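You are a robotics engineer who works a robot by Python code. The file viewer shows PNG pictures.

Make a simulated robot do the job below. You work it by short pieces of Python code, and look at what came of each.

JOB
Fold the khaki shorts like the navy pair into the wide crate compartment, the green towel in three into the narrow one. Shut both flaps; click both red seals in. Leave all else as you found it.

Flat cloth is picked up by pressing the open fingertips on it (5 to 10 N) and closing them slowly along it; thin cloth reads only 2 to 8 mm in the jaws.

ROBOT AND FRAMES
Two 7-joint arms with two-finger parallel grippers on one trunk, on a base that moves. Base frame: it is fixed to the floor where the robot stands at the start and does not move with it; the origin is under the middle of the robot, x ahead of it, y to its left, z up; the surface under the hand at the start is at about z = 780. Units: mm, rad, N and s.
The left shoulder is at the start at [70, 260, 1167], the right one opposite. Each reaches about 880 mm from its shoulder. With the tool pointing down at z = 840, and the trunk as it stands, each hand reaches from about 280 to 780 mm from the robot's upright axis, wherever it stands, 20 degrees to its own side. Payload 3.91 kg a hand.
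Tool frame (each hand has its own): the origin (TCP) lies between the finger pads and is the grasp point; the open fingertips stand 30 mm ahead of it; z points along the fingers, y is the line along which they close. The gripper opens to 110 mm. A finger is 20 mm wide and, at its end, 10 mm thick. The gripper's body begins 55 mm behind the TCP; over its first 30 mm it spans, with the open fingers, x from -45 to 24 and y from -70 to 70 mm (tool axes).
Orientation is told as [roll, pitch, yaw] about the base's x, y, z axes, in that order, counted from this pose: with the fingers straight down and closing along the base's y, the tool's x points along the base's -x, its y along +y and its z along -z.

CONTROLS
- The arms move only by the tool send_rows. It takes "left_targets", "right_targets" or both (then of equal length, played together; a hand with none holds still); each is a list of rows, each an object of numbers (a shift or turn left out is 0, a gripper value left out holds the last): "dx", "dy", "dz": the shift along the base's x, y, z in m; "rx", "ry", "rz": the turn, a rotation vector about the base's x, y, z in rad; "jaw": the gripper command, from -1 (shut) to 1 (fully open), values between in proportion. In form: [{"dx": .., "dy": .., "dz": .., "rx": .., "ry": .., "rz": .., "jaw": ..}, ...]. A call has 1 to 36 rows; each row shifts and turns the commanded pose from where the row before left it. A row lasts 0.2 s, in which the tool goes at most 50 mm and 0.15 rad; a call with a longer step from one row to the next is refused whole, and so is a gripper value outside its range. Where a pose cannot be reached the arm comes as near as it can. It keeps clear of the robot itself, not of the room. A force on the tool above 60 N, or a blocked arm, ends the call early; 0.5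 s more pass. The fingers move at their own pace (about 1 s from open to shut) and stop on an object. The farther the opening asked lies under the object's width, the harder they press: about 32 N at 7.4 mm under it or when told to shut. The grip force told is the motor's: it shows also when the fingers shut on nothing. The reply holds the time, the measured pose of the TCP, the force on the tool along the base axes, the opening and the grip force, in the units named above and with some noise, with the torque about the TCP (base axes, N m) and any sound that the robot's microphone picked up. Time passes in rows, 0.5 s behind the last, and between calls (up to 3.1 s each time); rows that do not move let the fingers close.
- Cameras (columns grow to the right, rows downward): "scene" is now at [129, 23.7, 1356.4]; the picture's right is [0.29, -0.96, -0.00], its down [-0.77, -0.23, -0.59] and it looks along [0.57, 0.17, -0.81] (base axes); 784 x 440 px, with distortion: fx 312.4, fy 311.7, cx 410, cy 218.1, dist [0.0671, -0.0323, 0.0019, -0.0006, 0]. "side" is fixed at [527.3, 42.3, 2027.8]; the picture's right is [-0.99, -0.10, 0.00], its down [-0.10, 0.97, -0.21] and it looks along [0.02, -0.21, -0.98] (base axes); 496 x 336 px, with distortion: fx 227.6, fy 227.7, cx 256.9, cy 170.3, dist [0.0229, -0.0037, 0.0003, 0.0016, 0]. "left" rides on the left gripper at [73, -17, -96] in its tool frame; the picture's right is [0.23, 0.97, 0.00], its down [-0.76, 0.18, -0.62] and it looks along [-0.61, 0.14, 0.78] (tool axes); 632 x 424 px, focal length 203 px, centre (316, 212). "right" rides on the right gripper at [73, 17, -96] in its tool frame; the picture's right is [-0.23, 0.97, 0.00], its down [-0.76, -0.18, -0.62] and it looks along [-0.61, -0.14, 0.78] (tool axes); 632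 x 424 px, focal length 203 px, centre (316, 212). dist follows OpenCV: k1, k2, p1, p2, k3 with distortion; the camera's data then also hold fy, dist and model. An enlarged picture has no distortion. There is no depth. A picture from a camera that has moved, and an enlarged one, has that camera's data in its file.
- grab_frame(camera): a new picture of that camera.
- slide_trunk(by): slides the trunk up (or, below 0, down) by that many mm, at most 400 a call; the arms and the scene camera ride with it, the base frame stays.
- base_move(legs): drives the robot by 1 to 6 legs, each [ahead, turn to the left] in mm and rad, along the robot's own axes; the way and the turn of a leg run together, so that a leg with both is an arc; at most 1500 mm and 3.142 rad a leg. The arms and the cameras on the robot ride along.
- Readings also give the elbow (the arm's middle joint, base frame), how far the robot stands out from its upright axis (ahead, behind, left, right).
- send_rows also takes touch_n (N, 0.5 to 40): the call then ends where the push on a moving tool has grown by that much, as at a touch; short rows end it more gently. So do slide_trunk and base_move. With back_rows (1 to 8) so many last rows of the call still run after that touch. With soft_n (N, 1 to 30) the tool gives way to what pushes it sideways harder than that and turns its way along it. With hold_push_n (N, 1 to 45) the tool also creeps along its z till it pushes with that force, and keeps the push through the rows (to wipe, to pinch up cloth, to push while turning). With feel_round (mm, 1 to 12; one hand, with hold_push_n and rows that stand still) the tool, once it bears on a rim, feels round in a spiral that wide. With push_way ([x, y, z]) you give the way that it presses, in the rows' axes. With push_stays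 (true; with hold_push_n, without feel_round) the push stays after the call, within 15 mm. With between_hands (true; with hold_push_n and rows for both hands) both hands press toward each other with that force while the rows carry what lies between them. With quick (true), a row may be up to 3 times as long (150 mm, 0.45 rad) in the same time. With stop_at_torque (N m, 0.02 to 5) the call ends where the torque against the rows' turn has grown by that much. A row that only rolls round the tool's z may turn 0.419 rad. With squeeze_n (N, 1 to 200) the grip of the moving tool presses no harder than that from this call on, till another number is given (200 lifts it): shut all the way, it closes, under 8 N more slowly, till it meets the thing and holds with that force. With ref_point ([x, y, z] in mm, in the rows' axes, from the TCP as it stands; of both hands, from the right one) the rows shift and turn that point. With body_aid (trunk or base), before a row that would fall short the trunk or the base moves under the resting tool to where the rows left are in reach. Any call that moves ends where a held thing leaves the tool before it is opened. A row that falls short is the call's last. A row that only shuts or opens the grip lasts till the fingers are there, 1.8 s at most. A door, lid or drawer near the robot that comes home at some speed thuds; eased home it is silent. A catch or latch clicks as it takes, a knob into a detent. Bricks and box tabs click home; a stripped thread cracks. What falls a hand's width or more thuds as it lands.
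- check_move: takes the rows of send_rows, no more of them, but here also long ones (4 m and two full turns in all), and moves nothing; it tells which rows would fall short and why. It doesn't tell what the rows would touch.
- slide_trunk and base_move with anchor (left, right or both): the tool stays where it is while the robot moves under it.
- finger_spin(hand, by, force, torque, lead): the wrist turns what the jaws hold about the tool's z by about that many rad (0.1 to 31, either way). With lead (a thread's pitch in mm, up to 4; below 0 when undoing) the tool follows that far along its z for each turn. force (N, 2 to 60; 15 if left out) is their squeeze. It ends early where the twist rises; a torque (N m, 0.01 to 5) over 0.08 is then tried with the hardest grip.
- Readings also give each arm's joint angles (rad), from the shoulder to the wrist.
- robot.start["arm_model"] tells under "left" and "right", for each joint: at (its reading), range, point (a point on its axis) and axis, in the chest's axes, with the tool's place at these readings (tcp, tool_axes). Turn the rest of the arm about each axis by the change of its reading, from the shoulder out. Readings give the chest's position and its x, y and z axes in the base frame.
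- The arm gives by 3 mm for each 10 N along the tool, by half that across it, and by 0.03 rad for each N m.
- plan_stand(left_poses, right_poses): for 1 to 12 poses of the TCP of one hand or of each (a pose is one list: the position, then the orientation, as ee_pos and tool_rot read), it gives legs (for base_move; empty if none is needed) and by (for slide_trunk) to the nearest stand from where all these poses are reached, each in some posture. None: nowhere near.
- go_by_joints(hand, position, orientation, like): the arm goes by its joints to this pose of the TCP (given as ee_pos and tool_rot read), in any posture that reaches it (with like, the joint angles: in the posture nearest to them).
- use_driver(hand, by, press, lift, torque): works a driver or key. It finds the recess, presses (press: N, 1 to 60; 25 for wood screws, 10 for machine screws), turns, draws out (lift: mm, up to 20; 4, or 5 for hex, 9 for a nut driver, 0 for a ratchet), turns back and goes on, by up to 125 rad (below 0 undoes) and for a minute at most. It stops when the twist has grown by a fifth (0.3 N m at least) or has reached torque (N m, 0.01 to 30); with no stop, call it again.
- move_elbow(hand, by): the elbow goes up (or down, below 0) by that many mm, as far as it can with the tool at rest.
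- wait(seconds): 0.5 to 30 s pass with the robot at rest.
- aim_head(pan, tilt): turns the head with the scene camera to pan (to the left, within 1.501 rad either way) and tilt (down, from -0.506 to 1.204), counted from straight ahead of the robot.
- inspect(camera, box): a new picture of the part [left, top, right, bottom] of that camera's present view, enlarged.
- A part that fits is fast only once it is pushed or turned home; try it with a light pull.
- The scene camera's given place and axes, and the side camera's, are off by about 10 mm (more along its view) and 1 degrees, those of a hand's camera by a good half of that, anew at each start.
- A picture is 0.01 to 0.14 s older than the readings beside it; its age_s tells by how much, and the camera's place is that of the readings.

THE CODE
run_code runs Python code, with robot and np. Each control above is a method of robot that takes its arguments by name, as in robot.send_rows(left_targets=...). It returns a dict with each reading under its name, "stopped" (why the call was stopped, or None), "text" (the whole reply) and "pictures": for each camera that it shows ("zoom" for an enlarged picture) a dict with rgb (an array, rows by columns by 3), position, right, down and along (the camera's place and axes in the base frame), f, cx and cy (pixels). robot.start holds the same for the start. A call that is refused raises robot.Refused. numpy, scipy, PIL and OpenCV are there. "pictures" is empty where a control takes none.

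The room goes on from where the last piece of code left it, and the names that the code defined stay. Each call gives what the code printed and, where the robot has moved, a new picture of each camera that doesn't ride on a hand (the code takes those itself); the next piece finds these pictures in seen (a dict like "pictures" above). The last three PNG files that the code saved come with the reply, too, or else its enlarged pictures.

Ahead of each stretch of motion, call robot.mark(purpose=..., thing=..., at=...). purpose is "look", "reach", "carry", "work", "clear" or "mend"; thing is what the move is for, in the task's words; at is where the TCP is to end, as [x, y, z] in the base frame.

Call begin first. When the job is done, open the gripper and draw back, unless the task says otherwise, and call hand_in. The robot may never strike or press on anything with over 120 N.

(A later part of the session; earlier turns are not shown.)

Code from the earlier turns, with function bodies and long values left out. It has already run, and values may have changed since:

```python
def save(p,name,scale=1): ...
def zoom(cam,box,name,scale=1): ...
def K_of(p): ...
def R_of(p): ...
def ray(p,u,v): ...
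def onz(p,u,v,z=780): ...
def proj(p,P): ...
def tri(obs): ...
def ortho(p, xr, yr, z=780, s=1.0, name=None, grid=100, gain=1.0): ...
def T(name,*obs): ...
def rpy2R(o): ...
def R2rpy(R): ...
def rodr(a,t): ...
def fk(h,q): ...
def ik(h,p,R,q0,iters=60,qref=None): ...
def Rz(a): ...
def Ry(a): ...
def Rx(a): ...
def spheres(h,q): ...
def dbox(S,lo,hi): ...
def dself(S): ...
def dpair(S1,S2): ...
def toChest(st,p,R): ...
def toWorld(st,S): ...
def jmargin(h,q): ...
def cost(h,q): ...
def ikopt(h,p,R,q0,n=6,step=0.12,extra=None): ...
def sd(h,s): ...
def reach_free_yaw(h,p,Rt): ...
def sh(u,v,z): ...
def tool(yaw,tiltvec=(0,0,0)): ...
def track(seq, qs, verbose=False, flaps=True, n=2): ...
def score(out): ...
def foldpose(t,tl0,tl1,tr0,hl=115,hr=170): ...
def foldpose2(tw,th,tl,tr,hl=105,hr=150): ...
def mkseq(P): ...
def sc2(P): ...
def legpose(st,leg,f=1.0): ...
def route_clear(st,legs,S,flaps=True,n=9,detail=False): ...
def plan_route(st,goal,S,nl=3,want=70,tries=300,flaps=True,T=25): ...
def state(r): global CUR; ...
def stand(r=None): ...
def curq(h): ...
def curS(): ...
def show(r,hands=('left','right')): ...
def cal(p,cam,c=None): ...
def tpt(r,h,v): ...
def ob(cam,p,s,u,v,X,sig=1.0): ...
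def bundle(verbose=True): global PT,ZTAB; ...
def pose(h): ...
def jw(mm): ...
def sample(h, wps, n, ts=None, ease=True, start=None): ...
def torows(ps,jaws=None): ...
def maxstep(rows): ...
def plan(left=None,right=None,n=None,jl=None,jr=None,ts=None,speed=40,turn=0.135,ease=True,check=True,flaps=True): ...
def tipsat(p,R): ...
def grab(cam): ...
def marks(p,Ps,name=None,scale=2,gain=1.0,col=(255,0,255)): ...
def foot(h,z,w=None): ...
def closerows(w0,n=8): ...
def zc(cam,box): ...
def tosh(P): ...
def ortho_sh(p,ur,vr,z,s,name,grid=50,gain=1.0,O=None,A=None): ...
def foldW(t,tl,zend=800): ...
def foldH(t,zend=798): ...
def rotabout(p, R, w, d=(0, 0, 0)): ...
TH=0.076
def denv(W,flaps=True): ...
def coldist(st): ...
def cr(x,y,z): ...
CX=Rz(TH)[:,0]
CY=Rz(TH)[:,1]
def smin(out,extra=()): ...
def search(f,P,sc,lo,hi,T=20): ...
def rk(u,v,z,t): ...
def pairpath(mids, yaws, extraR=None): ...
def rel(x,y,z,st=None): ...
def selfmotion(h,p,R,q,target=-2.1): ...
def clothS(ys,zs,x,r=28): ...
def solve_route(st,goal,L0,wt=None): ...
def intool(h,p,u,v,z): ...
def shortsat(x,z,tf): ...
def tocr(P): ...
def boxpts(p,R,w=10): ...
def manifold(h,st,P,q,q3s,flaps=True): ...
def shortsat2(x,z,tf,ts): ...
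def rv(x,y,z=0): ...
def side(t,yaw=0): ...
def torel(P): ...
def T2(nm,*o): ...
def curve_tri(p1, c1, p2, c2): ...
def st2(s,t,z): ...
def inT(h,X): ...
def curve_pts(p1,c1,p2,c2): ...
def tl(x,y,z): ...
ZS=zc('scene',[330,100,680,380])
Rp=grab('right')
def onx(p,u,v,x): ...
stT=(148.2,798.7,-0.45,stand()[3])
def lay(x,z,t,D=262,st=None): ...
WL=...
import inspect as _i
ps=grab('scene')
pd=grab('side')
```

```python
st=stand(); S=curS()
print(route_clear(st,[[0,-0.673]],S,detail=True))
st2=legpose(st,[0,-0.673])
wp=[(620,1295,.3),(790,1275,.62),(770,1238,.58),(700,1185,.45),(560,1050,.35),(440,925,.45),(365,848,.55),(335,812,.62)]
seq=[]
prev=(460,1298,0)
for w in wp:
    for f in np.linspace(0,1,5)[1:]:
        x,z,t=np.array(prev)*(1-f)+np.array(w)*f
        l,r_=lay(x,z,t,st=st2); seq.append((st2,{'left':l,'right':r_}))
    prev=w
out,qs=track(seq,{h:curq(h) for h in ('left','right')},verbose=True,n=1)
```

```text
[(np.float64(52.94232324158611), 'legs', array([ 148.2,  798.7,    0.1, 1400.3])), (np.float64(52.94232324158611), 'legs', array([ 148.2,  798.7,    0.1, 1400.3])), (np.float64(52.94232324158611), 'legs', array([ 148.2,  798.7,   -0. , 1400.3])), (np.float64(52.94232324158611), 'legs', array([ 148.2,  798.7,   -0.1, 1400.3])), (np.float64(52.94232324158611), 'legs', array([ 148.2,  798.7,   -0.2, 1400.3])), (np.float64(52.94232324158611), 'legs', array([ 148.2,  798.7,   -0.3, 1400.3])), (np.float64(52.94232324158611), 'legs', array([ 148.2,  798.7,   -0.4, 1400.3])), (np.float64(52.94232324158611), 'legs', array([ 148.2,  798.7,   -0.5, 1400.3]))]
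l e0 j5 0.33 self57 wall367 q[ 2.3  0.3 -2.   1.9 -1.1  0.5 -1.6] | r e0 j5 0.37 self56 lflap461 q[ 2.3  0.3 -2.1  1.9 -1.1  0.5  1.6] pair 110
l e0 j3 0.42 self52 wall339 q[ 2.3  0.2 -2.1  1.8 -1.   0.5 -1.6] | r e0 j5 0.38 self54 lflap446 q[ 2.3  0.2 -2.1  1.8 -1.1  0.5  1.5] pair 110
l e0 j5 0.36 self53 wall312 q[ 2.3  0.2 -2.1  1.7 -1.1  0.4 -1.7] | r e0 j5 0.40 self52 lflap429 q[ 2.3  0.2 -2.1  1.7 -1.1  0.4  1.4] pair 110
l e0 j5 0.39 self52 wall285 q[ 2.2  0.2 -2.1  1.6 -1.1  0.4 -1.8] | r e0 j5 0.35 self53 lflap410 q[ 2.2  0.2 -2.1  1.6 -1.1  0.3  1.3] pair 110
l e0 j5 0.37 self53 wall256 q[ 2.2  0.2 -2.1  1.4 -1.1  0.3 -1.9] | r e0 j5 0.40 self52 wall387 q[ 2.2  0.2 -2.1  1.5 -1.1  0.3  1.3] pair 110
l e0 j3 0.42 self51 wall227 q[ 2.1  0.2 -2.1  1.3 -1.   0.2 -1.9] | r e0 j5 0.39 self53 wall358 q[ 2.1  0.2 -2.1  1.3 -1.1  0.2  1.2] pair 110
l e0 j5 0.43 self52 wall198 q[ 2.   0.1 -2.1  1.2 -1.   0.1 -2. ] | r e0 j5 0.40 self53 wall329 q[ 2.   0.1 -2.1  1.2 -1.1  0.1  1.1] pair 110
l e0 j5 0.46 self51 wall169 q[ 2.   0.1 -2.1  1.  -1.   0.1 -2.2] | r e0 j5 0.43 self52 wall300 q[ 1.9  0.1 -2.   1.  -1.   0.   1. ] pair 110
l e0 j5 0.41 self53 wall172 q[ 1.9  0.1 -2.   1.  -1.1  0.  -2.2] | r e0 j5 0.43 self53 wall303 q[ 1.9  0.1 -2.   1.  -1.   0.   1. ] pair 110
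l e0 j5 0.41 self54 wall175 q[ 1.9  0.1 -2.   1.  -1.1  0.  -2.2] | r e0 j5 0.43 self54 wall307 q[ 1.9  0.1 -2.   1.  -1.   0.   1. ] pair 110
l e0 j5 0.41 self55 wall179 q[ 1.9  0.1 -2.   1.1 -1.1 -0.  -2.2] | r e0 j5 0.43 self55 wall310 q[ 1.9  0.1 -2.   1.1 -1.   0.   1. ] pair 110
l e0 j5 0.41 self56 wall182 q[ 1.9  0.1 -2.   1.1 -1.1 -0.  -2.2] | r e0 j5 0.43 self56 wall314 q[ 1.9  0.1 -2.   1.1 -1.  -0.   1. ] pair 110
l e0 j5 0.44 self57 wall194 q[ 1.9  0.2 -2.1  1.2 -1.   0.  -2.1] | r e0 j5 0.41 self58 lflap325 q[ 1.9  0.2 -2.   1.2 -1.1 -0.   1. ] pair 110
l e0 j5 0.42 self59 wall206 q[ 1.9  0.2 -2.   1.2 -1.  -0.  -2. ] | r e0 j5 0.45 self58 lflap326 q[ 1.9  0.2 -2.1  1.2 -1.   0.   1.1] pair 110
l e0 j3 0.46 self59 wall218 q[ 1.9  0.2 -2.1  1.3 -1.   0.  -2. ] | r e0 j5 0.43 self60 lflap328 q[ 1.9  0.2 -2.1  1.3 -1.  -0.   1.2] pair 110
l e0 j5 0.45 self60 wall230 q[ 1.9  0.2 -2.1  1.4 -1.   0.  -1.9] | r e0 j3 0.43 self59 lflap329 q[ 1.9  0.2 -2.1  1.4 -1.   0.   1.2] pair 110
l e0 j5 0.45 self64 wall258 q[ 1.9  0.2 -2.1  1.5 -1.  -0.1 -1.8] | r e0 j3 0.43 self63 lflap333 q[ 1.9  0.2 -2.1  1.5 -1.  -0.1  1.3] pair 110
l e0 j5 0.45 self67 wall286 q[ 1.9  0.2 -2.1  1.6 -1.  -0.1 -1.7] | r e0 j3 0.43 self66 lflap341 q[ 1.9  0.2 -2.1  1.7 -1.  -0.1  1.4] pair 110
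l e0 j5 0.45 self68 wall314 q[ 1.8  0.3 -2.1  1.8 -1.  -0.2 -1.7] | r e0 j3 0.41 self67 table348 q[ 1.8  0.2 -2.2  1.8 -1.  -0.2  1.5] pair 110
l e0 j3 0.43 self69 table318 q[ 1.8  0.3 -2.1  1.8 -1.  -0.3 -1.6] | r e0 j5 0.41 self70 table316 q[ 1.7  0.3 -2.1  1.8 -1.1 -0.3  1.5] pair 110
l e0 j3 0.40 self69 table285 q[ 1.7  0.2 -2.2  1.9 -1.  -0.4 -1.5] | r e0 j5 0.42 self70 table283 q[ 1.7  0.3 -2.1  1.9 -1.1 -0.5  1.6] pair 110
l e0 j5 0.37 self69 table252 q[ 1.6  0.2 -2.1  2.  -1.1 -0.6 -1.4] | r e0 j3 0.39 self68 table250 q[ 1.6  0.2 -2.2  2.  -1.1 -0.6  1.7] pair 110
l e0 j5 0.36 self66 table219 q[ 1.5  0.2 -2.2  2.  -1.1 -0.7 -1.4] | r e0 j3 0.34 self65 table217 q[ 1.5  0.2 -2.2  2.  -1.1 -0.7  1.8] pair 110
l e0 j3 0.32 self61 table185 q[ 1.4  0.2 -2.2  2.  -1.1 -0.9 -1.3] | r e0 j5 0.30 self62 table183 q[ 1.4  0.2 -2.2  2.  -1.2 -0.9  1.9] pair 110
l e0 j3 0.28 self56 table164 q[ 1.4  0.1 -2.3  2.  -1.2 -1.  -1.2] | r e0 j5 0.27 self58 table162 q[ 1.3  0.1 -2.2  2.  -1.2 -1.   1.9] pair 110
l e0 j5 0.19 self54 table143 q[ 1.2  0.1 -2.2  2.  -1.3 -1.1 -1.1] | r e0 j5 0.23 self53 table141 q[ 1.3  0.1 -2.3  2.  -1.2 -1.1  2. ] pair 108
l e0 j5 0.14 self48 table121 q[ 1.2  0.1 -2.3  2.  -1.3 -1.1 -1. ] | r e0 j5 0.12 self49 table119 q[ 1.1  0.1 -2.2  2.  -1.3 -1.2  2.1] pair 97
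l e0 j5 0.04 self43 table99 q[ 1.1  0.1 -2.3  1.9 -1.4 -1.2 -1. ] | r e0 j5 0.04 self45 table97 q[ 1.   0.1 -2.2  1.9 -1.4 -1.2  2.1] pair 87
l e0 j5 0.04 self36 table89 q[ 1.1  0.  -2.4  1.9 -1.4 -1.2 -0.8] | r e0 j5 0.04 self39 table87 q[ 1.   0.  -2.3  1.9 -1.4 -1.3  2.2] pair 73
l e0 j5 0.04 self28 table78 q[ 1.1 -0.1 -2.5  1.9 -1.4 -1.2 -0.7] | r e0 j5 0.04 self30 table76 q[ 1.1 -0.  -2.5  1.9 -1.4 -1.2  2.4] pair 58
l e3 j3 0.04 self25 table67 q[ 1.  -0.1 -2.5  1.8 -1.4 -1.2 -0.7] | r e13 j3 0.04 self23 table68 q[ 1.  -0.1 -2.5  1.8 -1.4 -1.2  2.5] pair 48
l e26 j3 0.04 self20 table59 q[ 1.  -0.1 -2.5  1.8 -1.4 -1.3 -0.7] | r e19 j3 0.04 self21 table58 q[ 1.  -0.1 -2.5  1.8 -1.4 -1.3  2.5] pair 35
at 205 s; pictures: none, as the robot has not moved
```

```python
def trylay(wp,st2,q0=None,v=False):
    seq=[]
    prev=(460,1298,0)
    for w in wp:
        for f in np.linspace(0,1,5)[1:]:
            x,z,t=np.array(prev)*(1-f)+np.array(w)*f
            l,r_=lay(x,z,t,st=st2); seq.append((st2,{'left':l,'right':r_}))
        prev=w
    out,qs=track(seq,{h:curq(h) for h in ('left','right')},verbose=False,n=1)
    for i in range(3,len(out),4):
        rec=out[i]; print(wp[i//4],' | '.join('%s e%.0f j%d %.2f self%.0f %s%.0f q4 %.2f'%(h[0],rec[h]['e'],rec[h]['j'],rec[h]['jm'],rec[h]['self'],rec[h]['what'],rec[h]['env'],rec[h]['q'][3]) for h in qs),'pair %.0f'%rec['pair'])
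trylay([(640,1295,.32),(820,1272,.66),(803,1236,.62),(735,1183,.5),(595,1048,.35),(475,922,.42),(395,843,.5),(362,810,.55)],st2)
```

```text
(640, 1295, 0.32) l e0 j3 0.40 self50 wall269 q4 1.49 | r e0 j5 0.37 self52 wall401 q4 1.49 pair 110
(820, 1272, 0.66) l e0 j2 0.44 self48 wall146 q4 0.80 | r e0 j2 0.44 self47 wall278 q4 0.81 pair 110
(803, 1236, 0.62) l e0 j5 0.43 self53 wall157 q4 0.89 | r e0 j5 0.41 self53 wall289 q4 0.88 pair 110
(735, 1183, 0.5) l e0 j5 0.45 self60 wall205 q4 1.23 | r e0 j5 0.47 self59 lflap314 q4 1.24 pair 110
(595, 1048, 0.35) l e0 j5 0.42 self70 wall311 q4 1.68 | r e0 j5 0.46 self69 table314 q4 1.69 pair 110
(475, 922, 0.42) l e0 j5 0.40 self68 table185 q4 1.91 | r e0 j3 0.40 self67 table183 q4 1.91 pair 110
(395, 843, 0.5) l e0 j5 0.38 self60 table99 q4 1.89 | r e0 j5 0.39 self61 table97 q4 1.88 pair 110
(362, 810, 0.55) l e0 j3 0.42 self60 table62 q4 1.85 | r e0 j3 0.42 self61 table60 q4 1.85 pair 110
at 205 s; pictures: none, as the robot has not moved
```

```python
l,r_=lay(460,1298,0,st=st2)
robot.mark(purpose='carry',thing='green towel',at=[float(v) for v in r_[0]])
r=show(robot.base_move(legs=[[0,-0.673]]))
ps=grab('scene'); marks(ps,[],'a.png',scale=2)
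wp=[(640,1295,.32),(820,1272,.66),(803,1236,.62)]
L=[lay(*w)[0] for w in wp];Rr=[lay(*w)[1] for w in wp]
kw=plan(left=L,right=Rr,ts=[.42,.85,1],speed=32)
```

```text
t 207.6 stopped: None stand [148.4, 799.7, -0.453, 1400.3] odo [147.7, 797.6, -0.451]
  left [614.6, 707.8, 1327.5] [0.003, 0.0, 1.119] F [-0.1, 0.2, -0.7] w 3.0 g 31.7 q [2.278, 0.3, -1.915, 1.936, -1.215, 0.59, -1.518]
  right [509.1, 489.9, 1331.3] [0.005, 0.004, 1.119] F [-0.5, 0.0, -0.7] w 3.7 g 32.5 q [2.304, 0.29, -1.944, 1.929, -1.187, 0.609, 1.623]
rows 22 step [31.21, 0.05]  | left err0 jm0.33 self46 wall 147 | right err0 jm0.35 self46 wall 279 pair 91
  check: every row is in reach
at 209 s; pictures: scene, side, a.png
```

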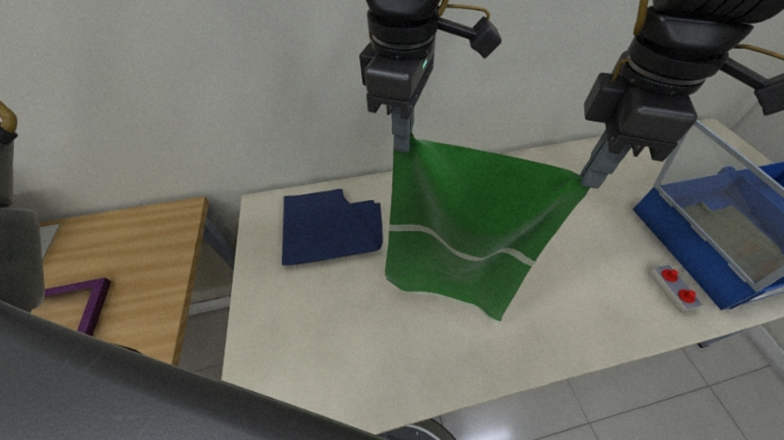

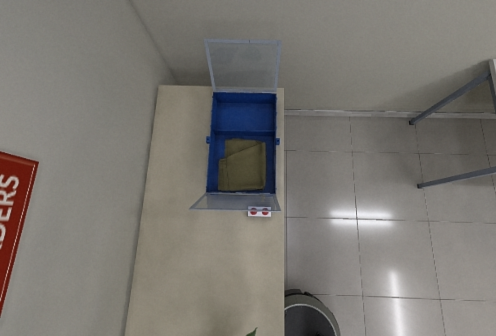

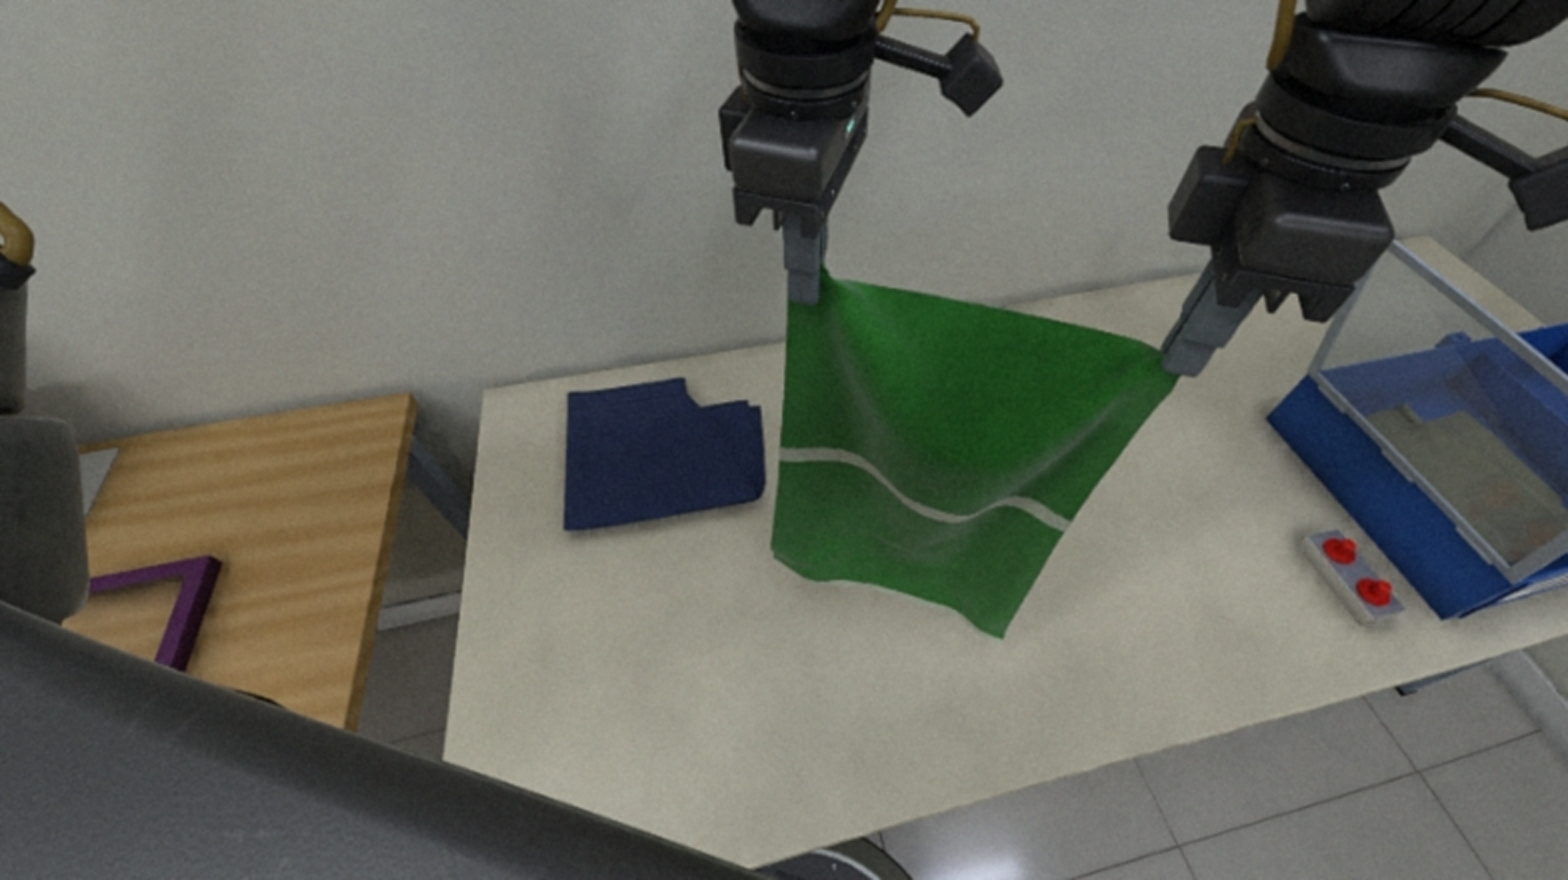

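```python
robot.mark(purpose='work',thing='green towel: lay it flat for folding',at=[float(v) for v in lay(595,1048,.35)[1][0]])
wp=[(640,1295,.32),(820,1275,.66)]
kw=plan(left=[lay(*w)[0] for w in wp],right=[lay(*w)[1] for w in wp],ts=[.5,1],speed=34)
r=show(robot.send_rows(**kw))
wp=[(803,1236,.62),(735,1183,.5),(595,1048,.35)]
kw=plan(left=[lay(*w)[0] for w in wp],right=[lay(*w)[1] for w in wp],ts=[.15,.42,1],speed=24)
r=show(robot.send_rows(**kw))
ps=grab('scene'); marks(ps,[],'a.png',scale=2)
marks(grab('left'),[],'b.png',scale=1.5);marks(grab('right'),[],'c.png',scale=1.5)
```

```text
rows 14 step [32.04, 0.06]  | left err0 jm0.33 self49 wall 147 | right err0 jm0.36 self49 wall 279 pair 92
  check: every row is in reach
t 212.8 stopped: None stand [147.7, 798.8, -0.453, 1400.4] odo [147.7, 797.6, -0.451]
  left [925.7, 565.2, 1299.1] [-0.656, -0.004, 1.119] F [-0.2, -0.3, -0.2] w 3.0 g 31.8 q [1.96, 0.007, -2.264, 0.852, -0.862, 0.208, -2.124]
  right [810.9, 330.4, 1296.8] [-0.656, -0.003, 1.115] F [-0.9, 0.0, 0.9] w 3.3 g 32.3 q [1.951, 0.017, -2.238, 0.855, -0.874, 0.188, 1.007]
   left joints allow a turn about the tool's z of : [1.047, -6.283]
   right joints allow a turn about the tool's z of : [5.585, -4.189]
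rows 18 step [23.21, 0.03]  | left err0 jm0.38 self46 wall 149 | right err0 jm0.41 self47 wall 281 pair 110
  check: every row is in reach
t 217.3 stopped: None stand [148.2, 799.1, -0.453, 1400.5] odo [147.7, 797.6, -0.451]
  left [731.4, 660.9, 1075.5] [-0.353, 0.003, 1.119] F [-0.6, -0.6, -0.1] w 3.0 g 31.8 q [1.749, 0.236, -2.157, 1.696, -0.962, -0.243, -1.703]
  right [617.0, 425.3, 1074.1] [-0.354, 0.0, 1.12] F [-0.5, 0.1, 0.2] w 3.3 g 31.8 q [1.752, 0.229, -2.169, 1.695, -0.953, -0.243, 1.438]
   left joints allow a turn about the tool's z of : [1.396, -4.887]
   right joints allow a turn about the tool's z of : [1.745, -4.538]
at 218 s; pictures: scene, side, a.png, b.png, c.png
```

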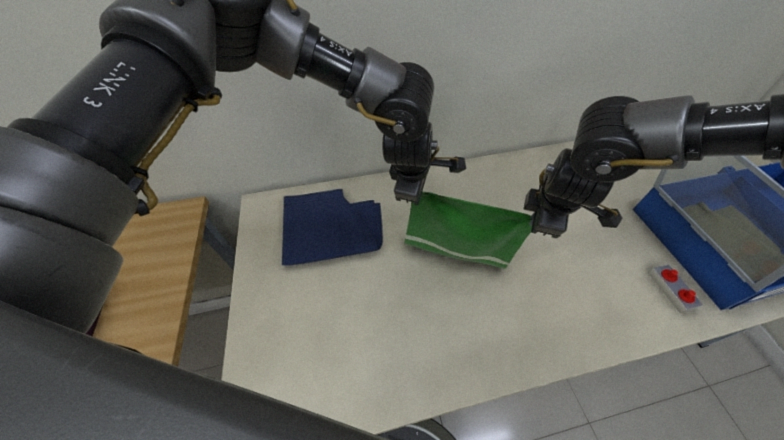

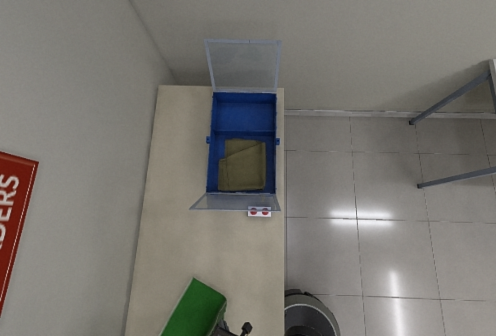

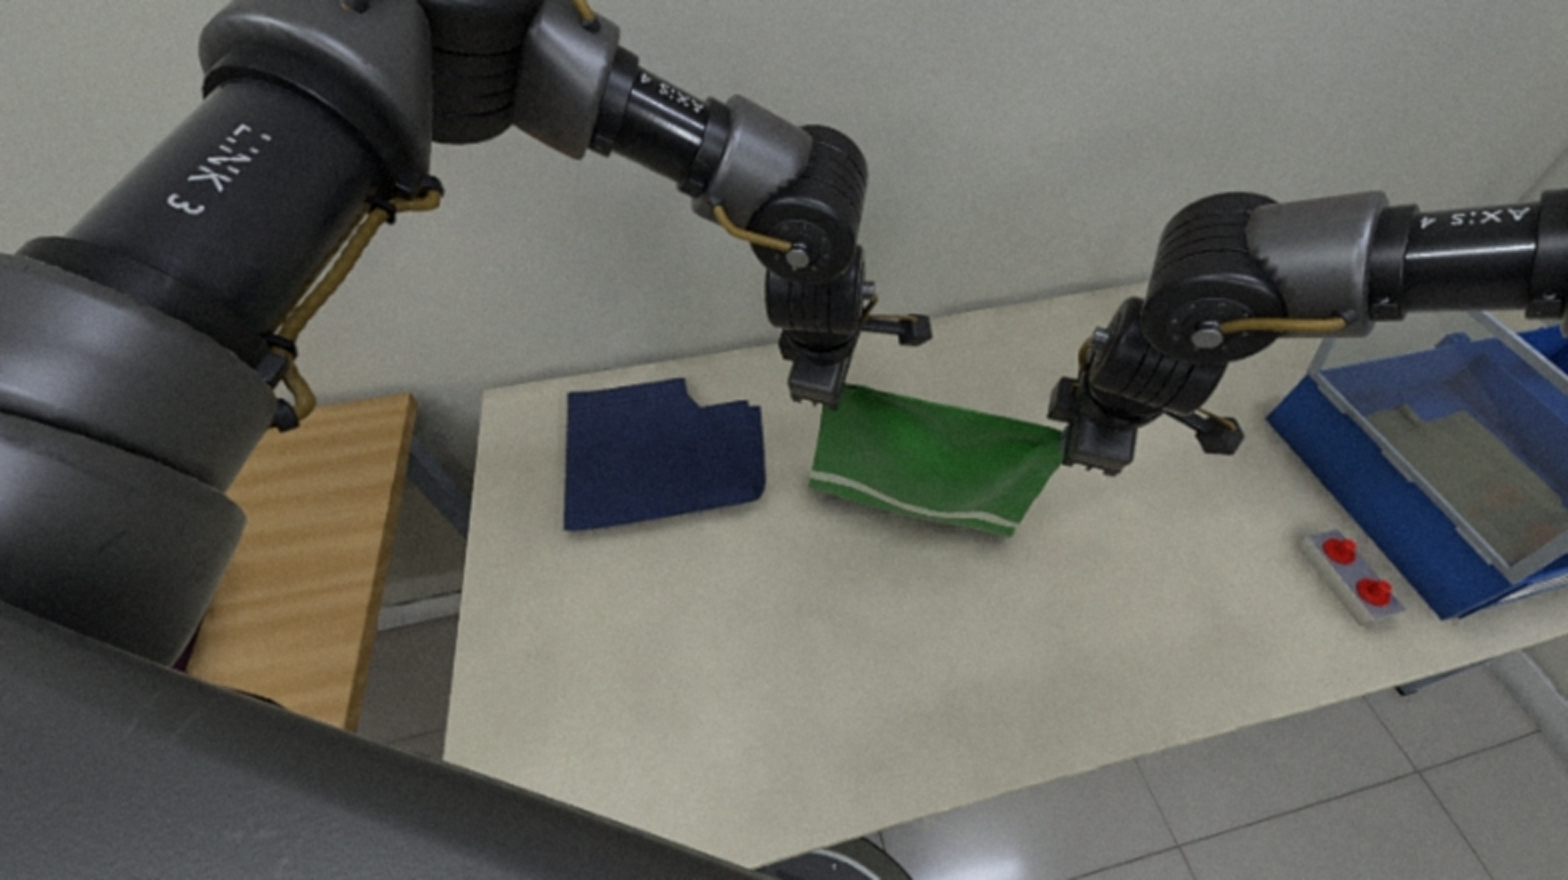

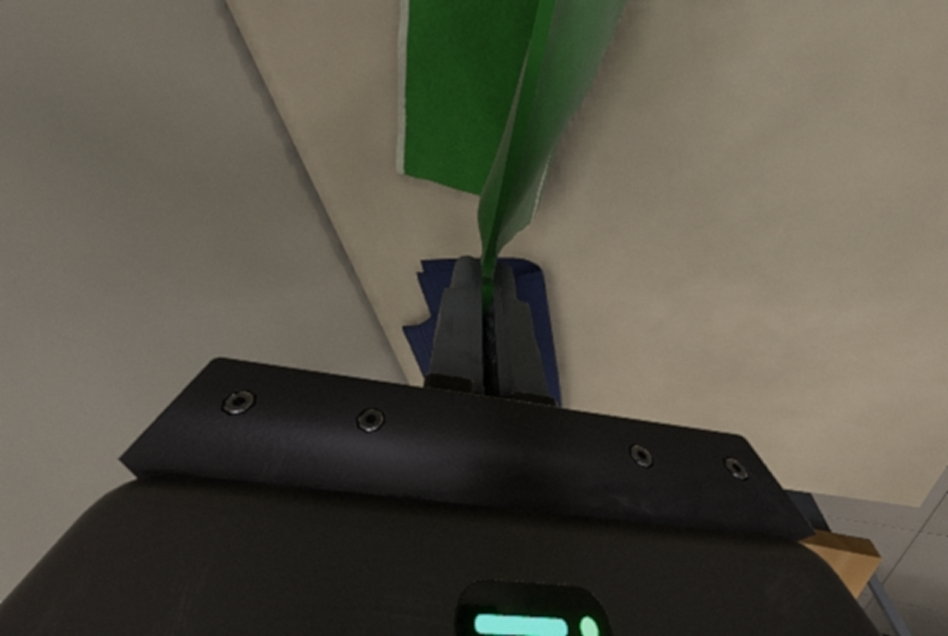

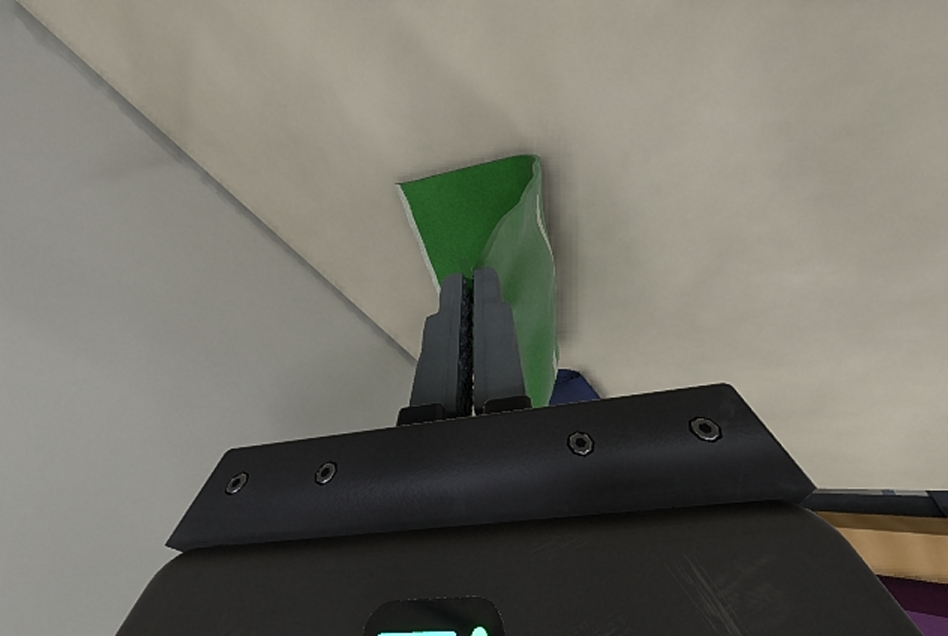

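```python
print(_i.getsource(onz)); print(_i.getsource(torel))
pl=grab('left');pr=grab('right')
print('far-left',torel(onz(pl,(398/1.5,173/1.5),784)),'far-right',torel(onz(pr,(396/1.5,184/1.5),784)))
wp=[(475,922,.42),(392,842,.5),(352,806,.58)]
kw=plan(left=[lay(*w)[0] for w in wp],right=[lay(*w)[1] for w in wp],ts=[.48,.82,1],speed=24)
```

```text
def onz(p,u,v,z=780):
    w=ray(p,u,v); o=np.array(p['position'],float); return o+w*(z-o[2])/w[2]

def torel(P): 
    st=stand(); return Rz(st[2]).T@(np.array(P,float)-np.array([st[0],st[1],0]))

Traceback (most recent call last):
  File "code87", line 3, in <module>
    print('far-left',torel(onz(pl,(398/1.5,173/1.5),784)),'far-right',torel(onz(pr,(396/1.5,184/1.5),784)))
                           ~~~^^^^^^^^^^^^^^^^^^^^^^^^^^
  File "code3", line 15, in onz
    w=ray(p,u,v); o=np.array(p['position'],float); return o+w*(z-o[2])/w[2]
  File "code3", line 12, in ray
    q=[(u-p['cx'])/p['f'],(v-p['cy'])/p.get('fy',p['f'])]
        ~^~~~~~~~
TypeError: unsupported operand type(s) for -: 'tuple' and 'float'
at 218 s; pictures: none, as the robot has not moved
```

```python
print('far-left',torel(onz(pl,398/1.5,173/1.5,784)),'far-right',torel(onz(pr,396/1.5,184/1.5,784)))
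pd=grab('side'); print(torel(onz(pd,194,278.5,784)))
wp=[(475,922,.42),(392,842,.5),(352,806,.58)]
kw=plan(left=[lay(*w)[0] for w in wp],right=[lay(*w)[1] for w in wp],ts=[.48,.82,1],speed=24)
```

```text
far-left [799.2 181.8 784. ] far-right [ 812.7 -116.4  784. ]
[ 799.7 -113.4  784. ]
rows 20 step [23.32, 0.02]  | left err0 jm0.36 self59 table 55 | right err0 jm0.35 self59 table 53 pair 110
  check: every row is in reach
at 218 s; pictures: scene, side
```

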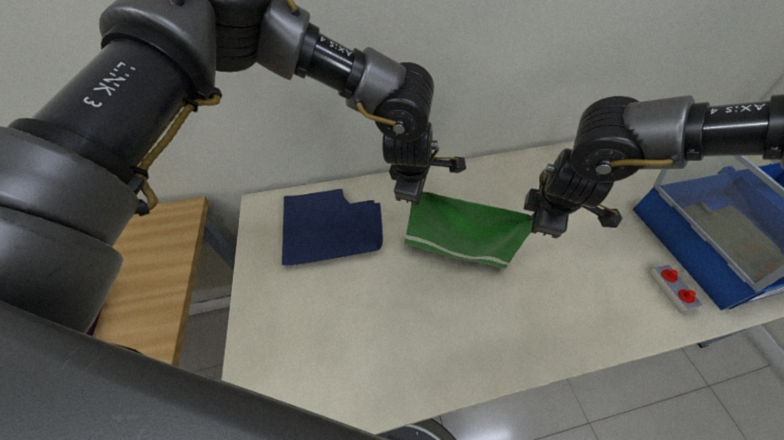

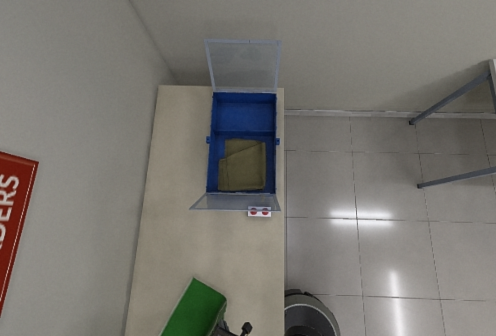

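```python
def lay2(x,z,t,y=0,D=262,st=None):
    st=st or stand(); Y=Rz(st[2])[:,1]; R=tool(st[2]+np.pi/2,-Y*t)
    return tipsat(rel(x,y+D/2,z,st),R),tipsat(rel(x,y-D/2,z-1,st),R)
wp=[(475,922,.42,12),(392,842,.5,18),(350,804,.56,20)]
kw=plan(left=[lay2(*w)[0] for w in wp],right=[lay2(*w)[1] for w in wp],ts=[.48,.82,1],speed=24)
robot.mark(purpose='work',thing='green towel: lay it flat for folding',at=[float(v) for v in lay2(*wp[-1])[1][0]])
r=show(robot.send_rows(**kw))
ps=grab('scene'); marks(ps,[],'a.png',scale=2)
marks(grab('left'),[],'b.png',scale=1.5);marks(grab('right'),[],'c.png',scale=1.5)
```

```text
rows 20 step [23.32, 0.02]  | left err0 jm0.28 self65 table 55 | right err0 jm0.31 self53 table 54 pair 110
  check: every row is in reach
t 222.9 stopped: None stand [147.9, 798.6, -0.453, 1400.8] odo [147.7, 797.6, -0.451]
  left [514.2, 788.9, 830.3] [-0.56, 0.003, 1.114] F [-0.1, -0.4, -0.1] w 3.0 g 31.9 q [1.023, 0.206, -2.375, 1.873, -0.792, -1.325, -1.567]
  right [399.8, 553.0, 828.1] [-0.557, -0.004, 1.122] F [-0.3, 0.1, 0.7] w 3.3 g 31.9 q [0.965, 0.106, -2.265, 1.787, -1.077, -1.295, 1.775]
   left joints allow a turn about the tool's z of : [1.92, -6.283]
   right joints allow a turn about the tool's z of : [4.887, -5.236]
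at 223 s; pictures: scene, side, a.png, b.png, c.png
```

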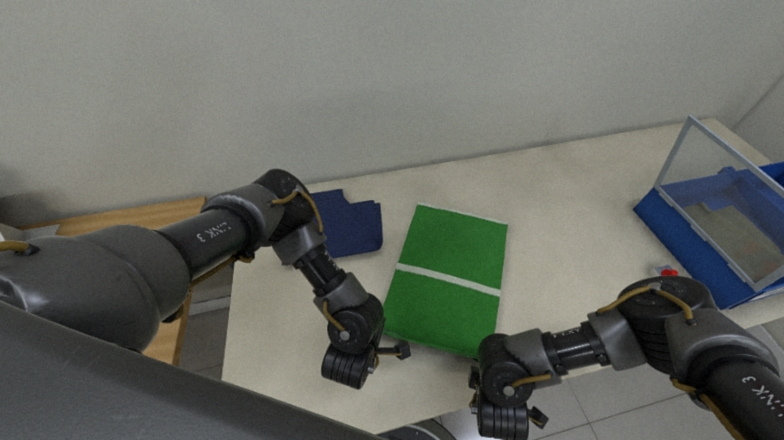

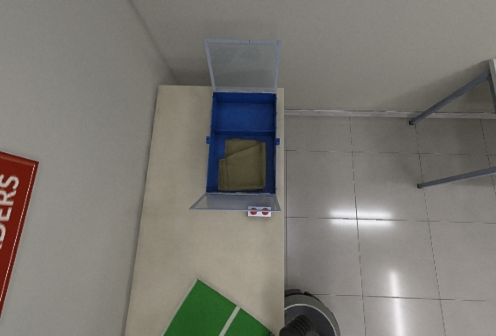

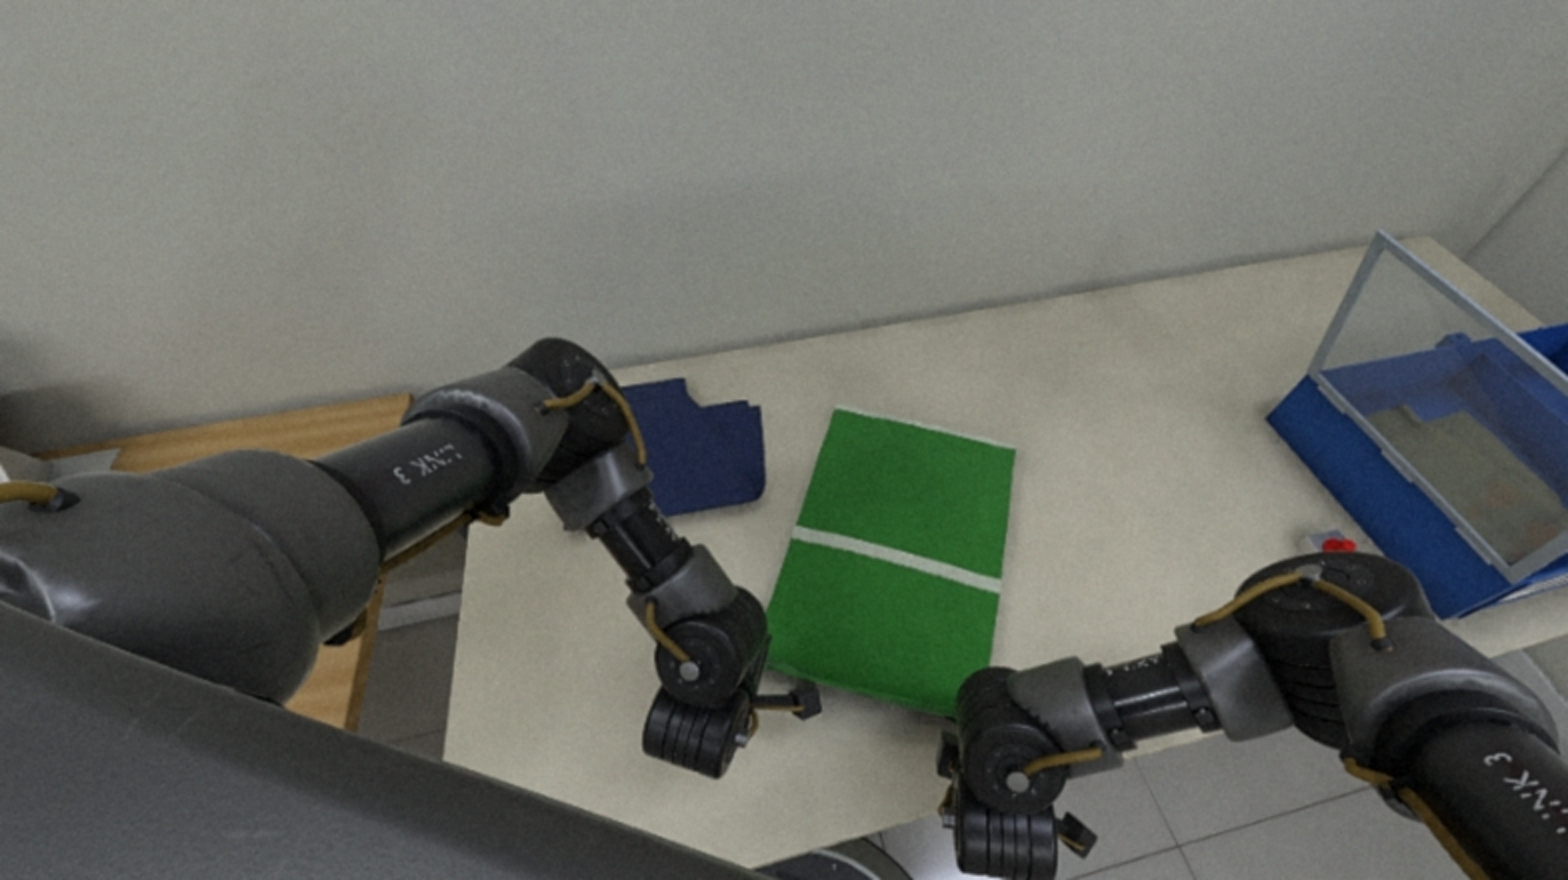

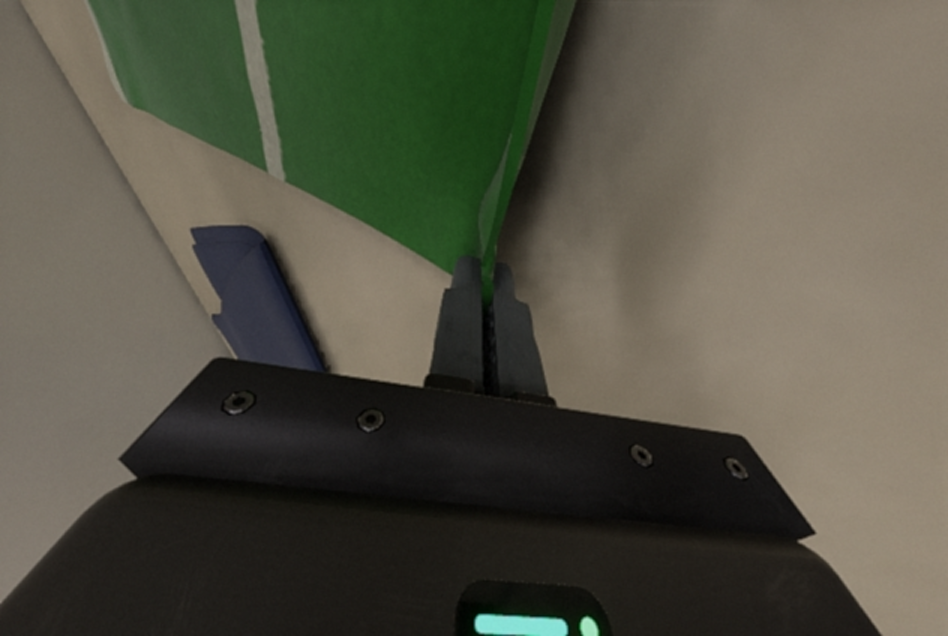

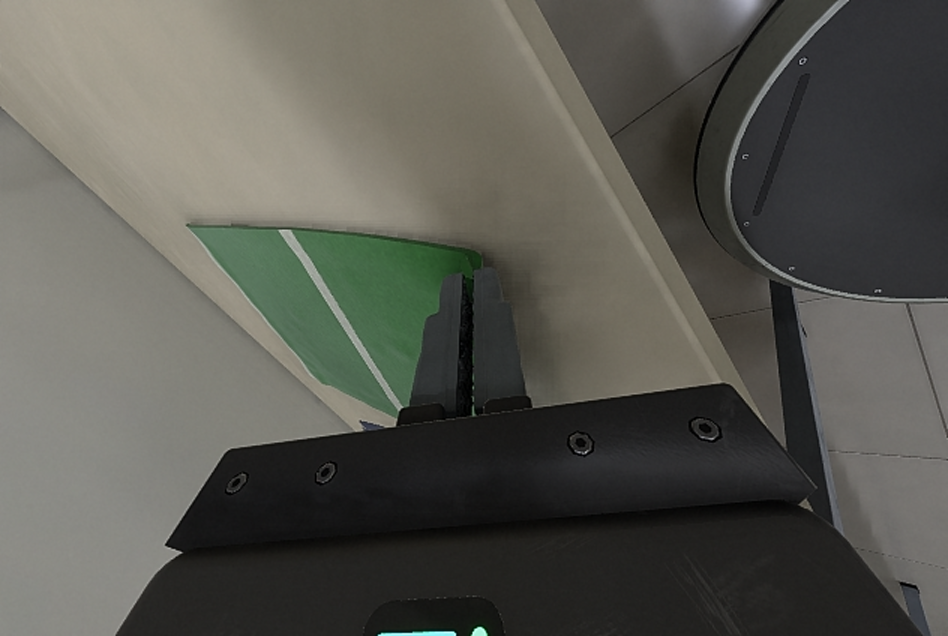

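```python
z1=zc('left',[250,0,420,220]); z2=zc('scene',[370,300,500,380])
marks(z1,[],'a.png',scale=1.5,gain=1.6); marks(z2,[],'b.png',scale=1.5,gain=1.3)
st=stand()
ortho_sh(ps,(250,900),(-250,300),784,1.5,'c.png',O=np.array(st[:2]),A=st[2]);
```

```text
at 223 s; pictures: a.png, b.png, c.png
```

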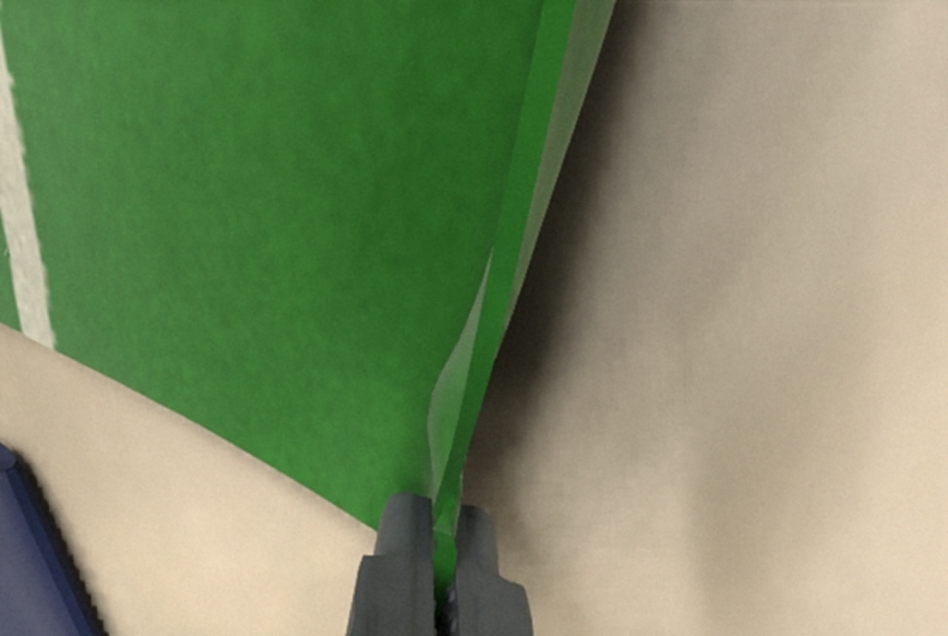

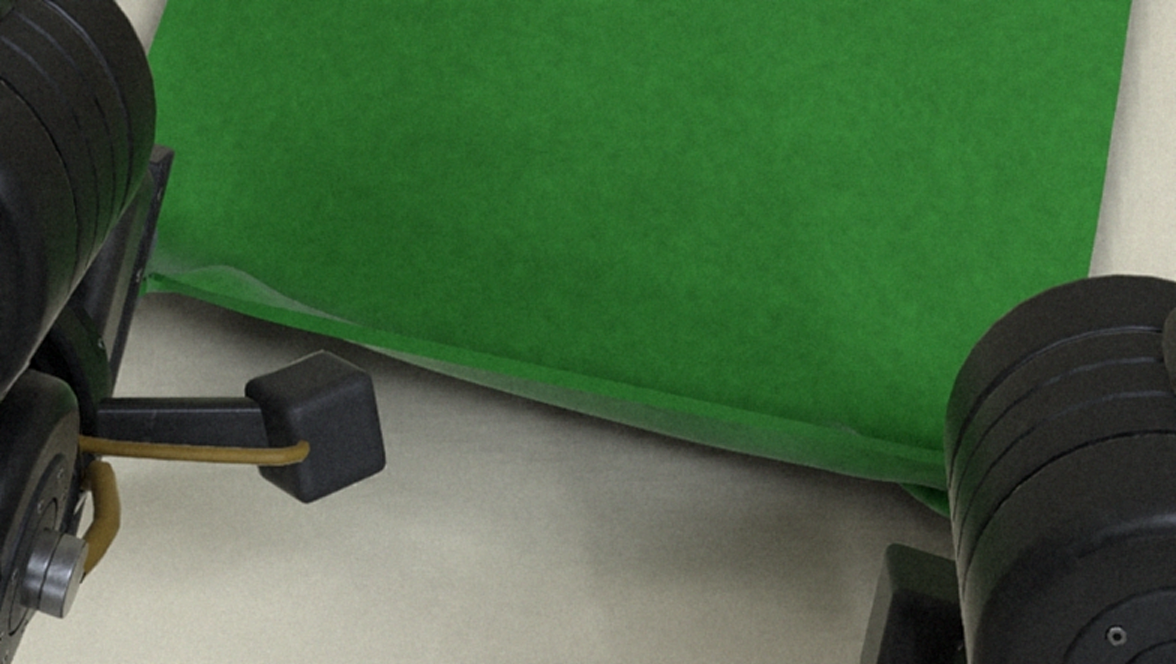

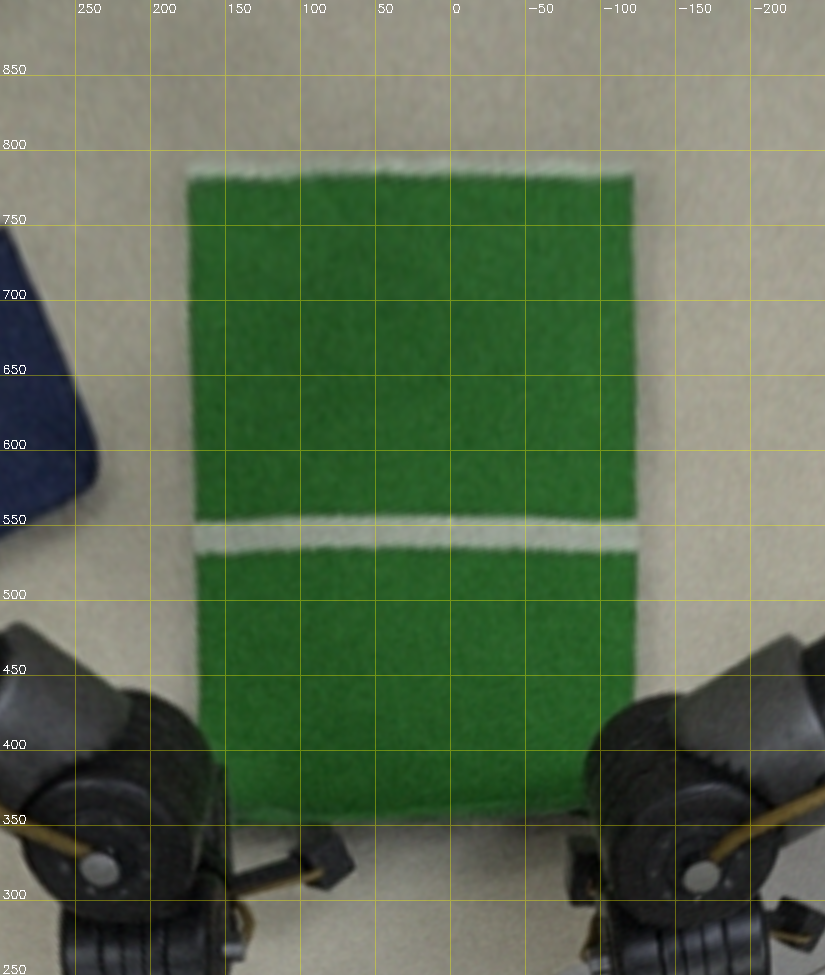

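```python
def cpose(yc,z,t,D=210,xc=174,lean=(0,0)):
    o=[]
    for s,ln in ((1,lean[0]),(-1,lean[1])):
        R=tool(TH,-CX*t-CY*ln)
        o.append(tipsat(cr(xc+s*D/2,yc,z),R))
    return o
print(CX,CY, cr(174,-370,1200))
CP=[(-370,1210,0),(-370,1090,0),(-450,1015,0),(-526,942,0),(-470,905,0.1),(-420,855,.25),(-375,808,.4)]
q0={'left':np.array([2.28,.30,-1.92,1.93,-1.22,.59,-1.52]),'right':np.array([2.31,.29,-1.95,1.93,-1.18,.61,1.62])}
def evalstand(s,D=210,v=False,CP=CP):
    seq=[]
    # from carry pose (hands abreast) turn to the first pose
    a0=lay2(480,1210,0,D=D,st=s); a1=cpose(*CP[0],D=D)
    m0=(a0[0][0]+a0[1][0])/2; m1=(a1[0][0]+a1[1][0])/2; dy=TH-(s[2]+np.pi/2)
    for f in (0,.33,.66):
        Q=Rz(dy*f); m=m0*(1-f)+m1*f
        seq.append((s,{h:(m+Q@(a0[i][0]-m0),Q@a0[i][1]) for i,h in enumerate(('left','right'))}))
    for c in CP:
        l,r_=cpose(*c,D=D); seq.append((s,{'left':l,'right':r_}))
    out,qs=track(seq,q0,verbose=v,n=2)
    out=out[3:]
    return dict(e=max(r[h]['e'] for r in out for h in q0),jm=min(r[h]['jm'] for r in out for h in q0),self=min(r[h]['self'] for r in out for h in q0),
      env=min((r[h]['env'],h,r[h]['what']) for r in out[:-1] for h in q0),pair=min(r['pair'] for r in out),col=coldist(s))
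import time
t0=time.time()
for hd in (0,-0.35,-0.7):
    for dist in (450,520):
        for off in (-50,50):
            m=cr(174,-445,0); xy=m[:2]-Rz(hd)[:2,:2]@np.array([dist,off])
            s=(xy[0],xy[1],hd,1400); e=evalstand(s)
            print(np.round(s,2).tolist(),dist,off,{k:(round(v,2) if np.isscalar(v) else (round(v[0]),)+v[1:]) for k,v in e.items()})
print(time.time()-t0)
```

```text
[1.  0.1 0. ] [-0.1  1.   0. ] [ 654.6 -457.7 1200. ]
[210.29, -482.5, 0.0, 1400.0] 450 -50 {'e': np.float64(149.99), 'jm': np.float64(0.04), 'self': np.float64(-7.83), 'env': (-19, 'right', 'rflap'), 'pair': np.float64(-44.82), 'col': np.float64(258.23)}
[210.29, -582.5, 0.0, 1400.0] 450 50 {'e': np.float64(184.63), 'jm': np.float64(0.04), 'self': np.float64(-39.29), 'env': (-20, 'right', 'rflap'), 'pair': np.float64(-44.33), 'col': np.float64(265.82)}
[140.29, -482.5, 0.0, 1400.0] 520 -50 {'e': np.float64(113.31), 'jm': np.float64(0.04), 'self': np.float64(-18.22), 'env': (0, 'right', 'rflap'), 'pair': np.float64(-28.33), 'col': np.float64(328.02)}
[140.29, -582.5, 0.0, 1400.0] 520 50 {'e': np.float64(145.02), 'jm': np.float64(0.04), 'self': np.float64(-31.51), 'env': (-4, 'right', 'rflap'), 'pair': np.float64(-39.09), 'col': np.float64(335.62)}
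[254.71, -331.23, -0.35, 1400.0] 450 -50 {'e': np.float64(94.5), 'jm': np.float64(0.04), 'self': np.float64(-1.74), 'env': (1, 'right', 'rflap'), 'pair': np.float64(-1.12), 'col': np.float64(154.66)}
[220.42, -425.17, -0.35, 1400.0] 450 50 {'e': np.float64(81.8), 'jm': np.float64(0.04), 'self': np.float64(-33.72), 'env': (1, 'right', 'rflap'), 'pair': np.float64(-1.92), 'col': np.float64(195.98)}
[188.96, -307.23, -0.35, 1400.0] 520 -50 {'e': np.float64(67.42), 'jm': np.float64(0.04), 'self': np.float64(3.01), 'env': (1, 'right', 'rflap'), 'pair': np.float64(34.1), 'col': np.float64(218.4)}
[154.67, -401.17, -0.35, 1400.0] 520 50 {'e': np.float64(50.33), 'jm': np.float64(0.04), 'self': np.float64(-26.72), 'env': (1, 'right', 'rflap'), 'pair': np.float64(34.77), 'col': np.float64(259.72)}
[348.32, -204.36, -0.7, 1400.0] 450 -50 {'e': np.float64(16.03), 'jm': np.float64(0.04), 'self': np.float64(-0.42), 'env': (1, 'right', 'rflap'), 'pair': np.float64(58.51), 'col': np.float64(2.99)}
[283.9, -280.85, -0.7, 1400.0] 450 50 {'e': np.float64(133.49), 'jm': np.float64(0.04), 'self': np.float64(-8.01), 'env': (1, 'right', 'rflap'), 'pair': np.float64(48.87), 'col': np.float64(73.03)}
[294.78, -159.27, -0.7, 1400.0] 520 -50 {'e': np.float64(38.69), 'jm': np.float64(0.04), 'self': np.float64(15.02), 'env': (1, 'right', 'rflap'), 'pair': np.float64(57.94), 'col': np.float64(52.95)}
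[230.36, -235.75, -0.7, 1400.0] 520 50 {'e': np.float64(0.25), 'jm': np.float64(0.04), 'self': np.float64(-7.22), 'env': (1, 'right', 'rflap'), 'pair': np.float64(58.44), 'col': np.float64(122.99)}
1.8344886302947998
at 223 s; pictures: none, as the robot has not moved
```

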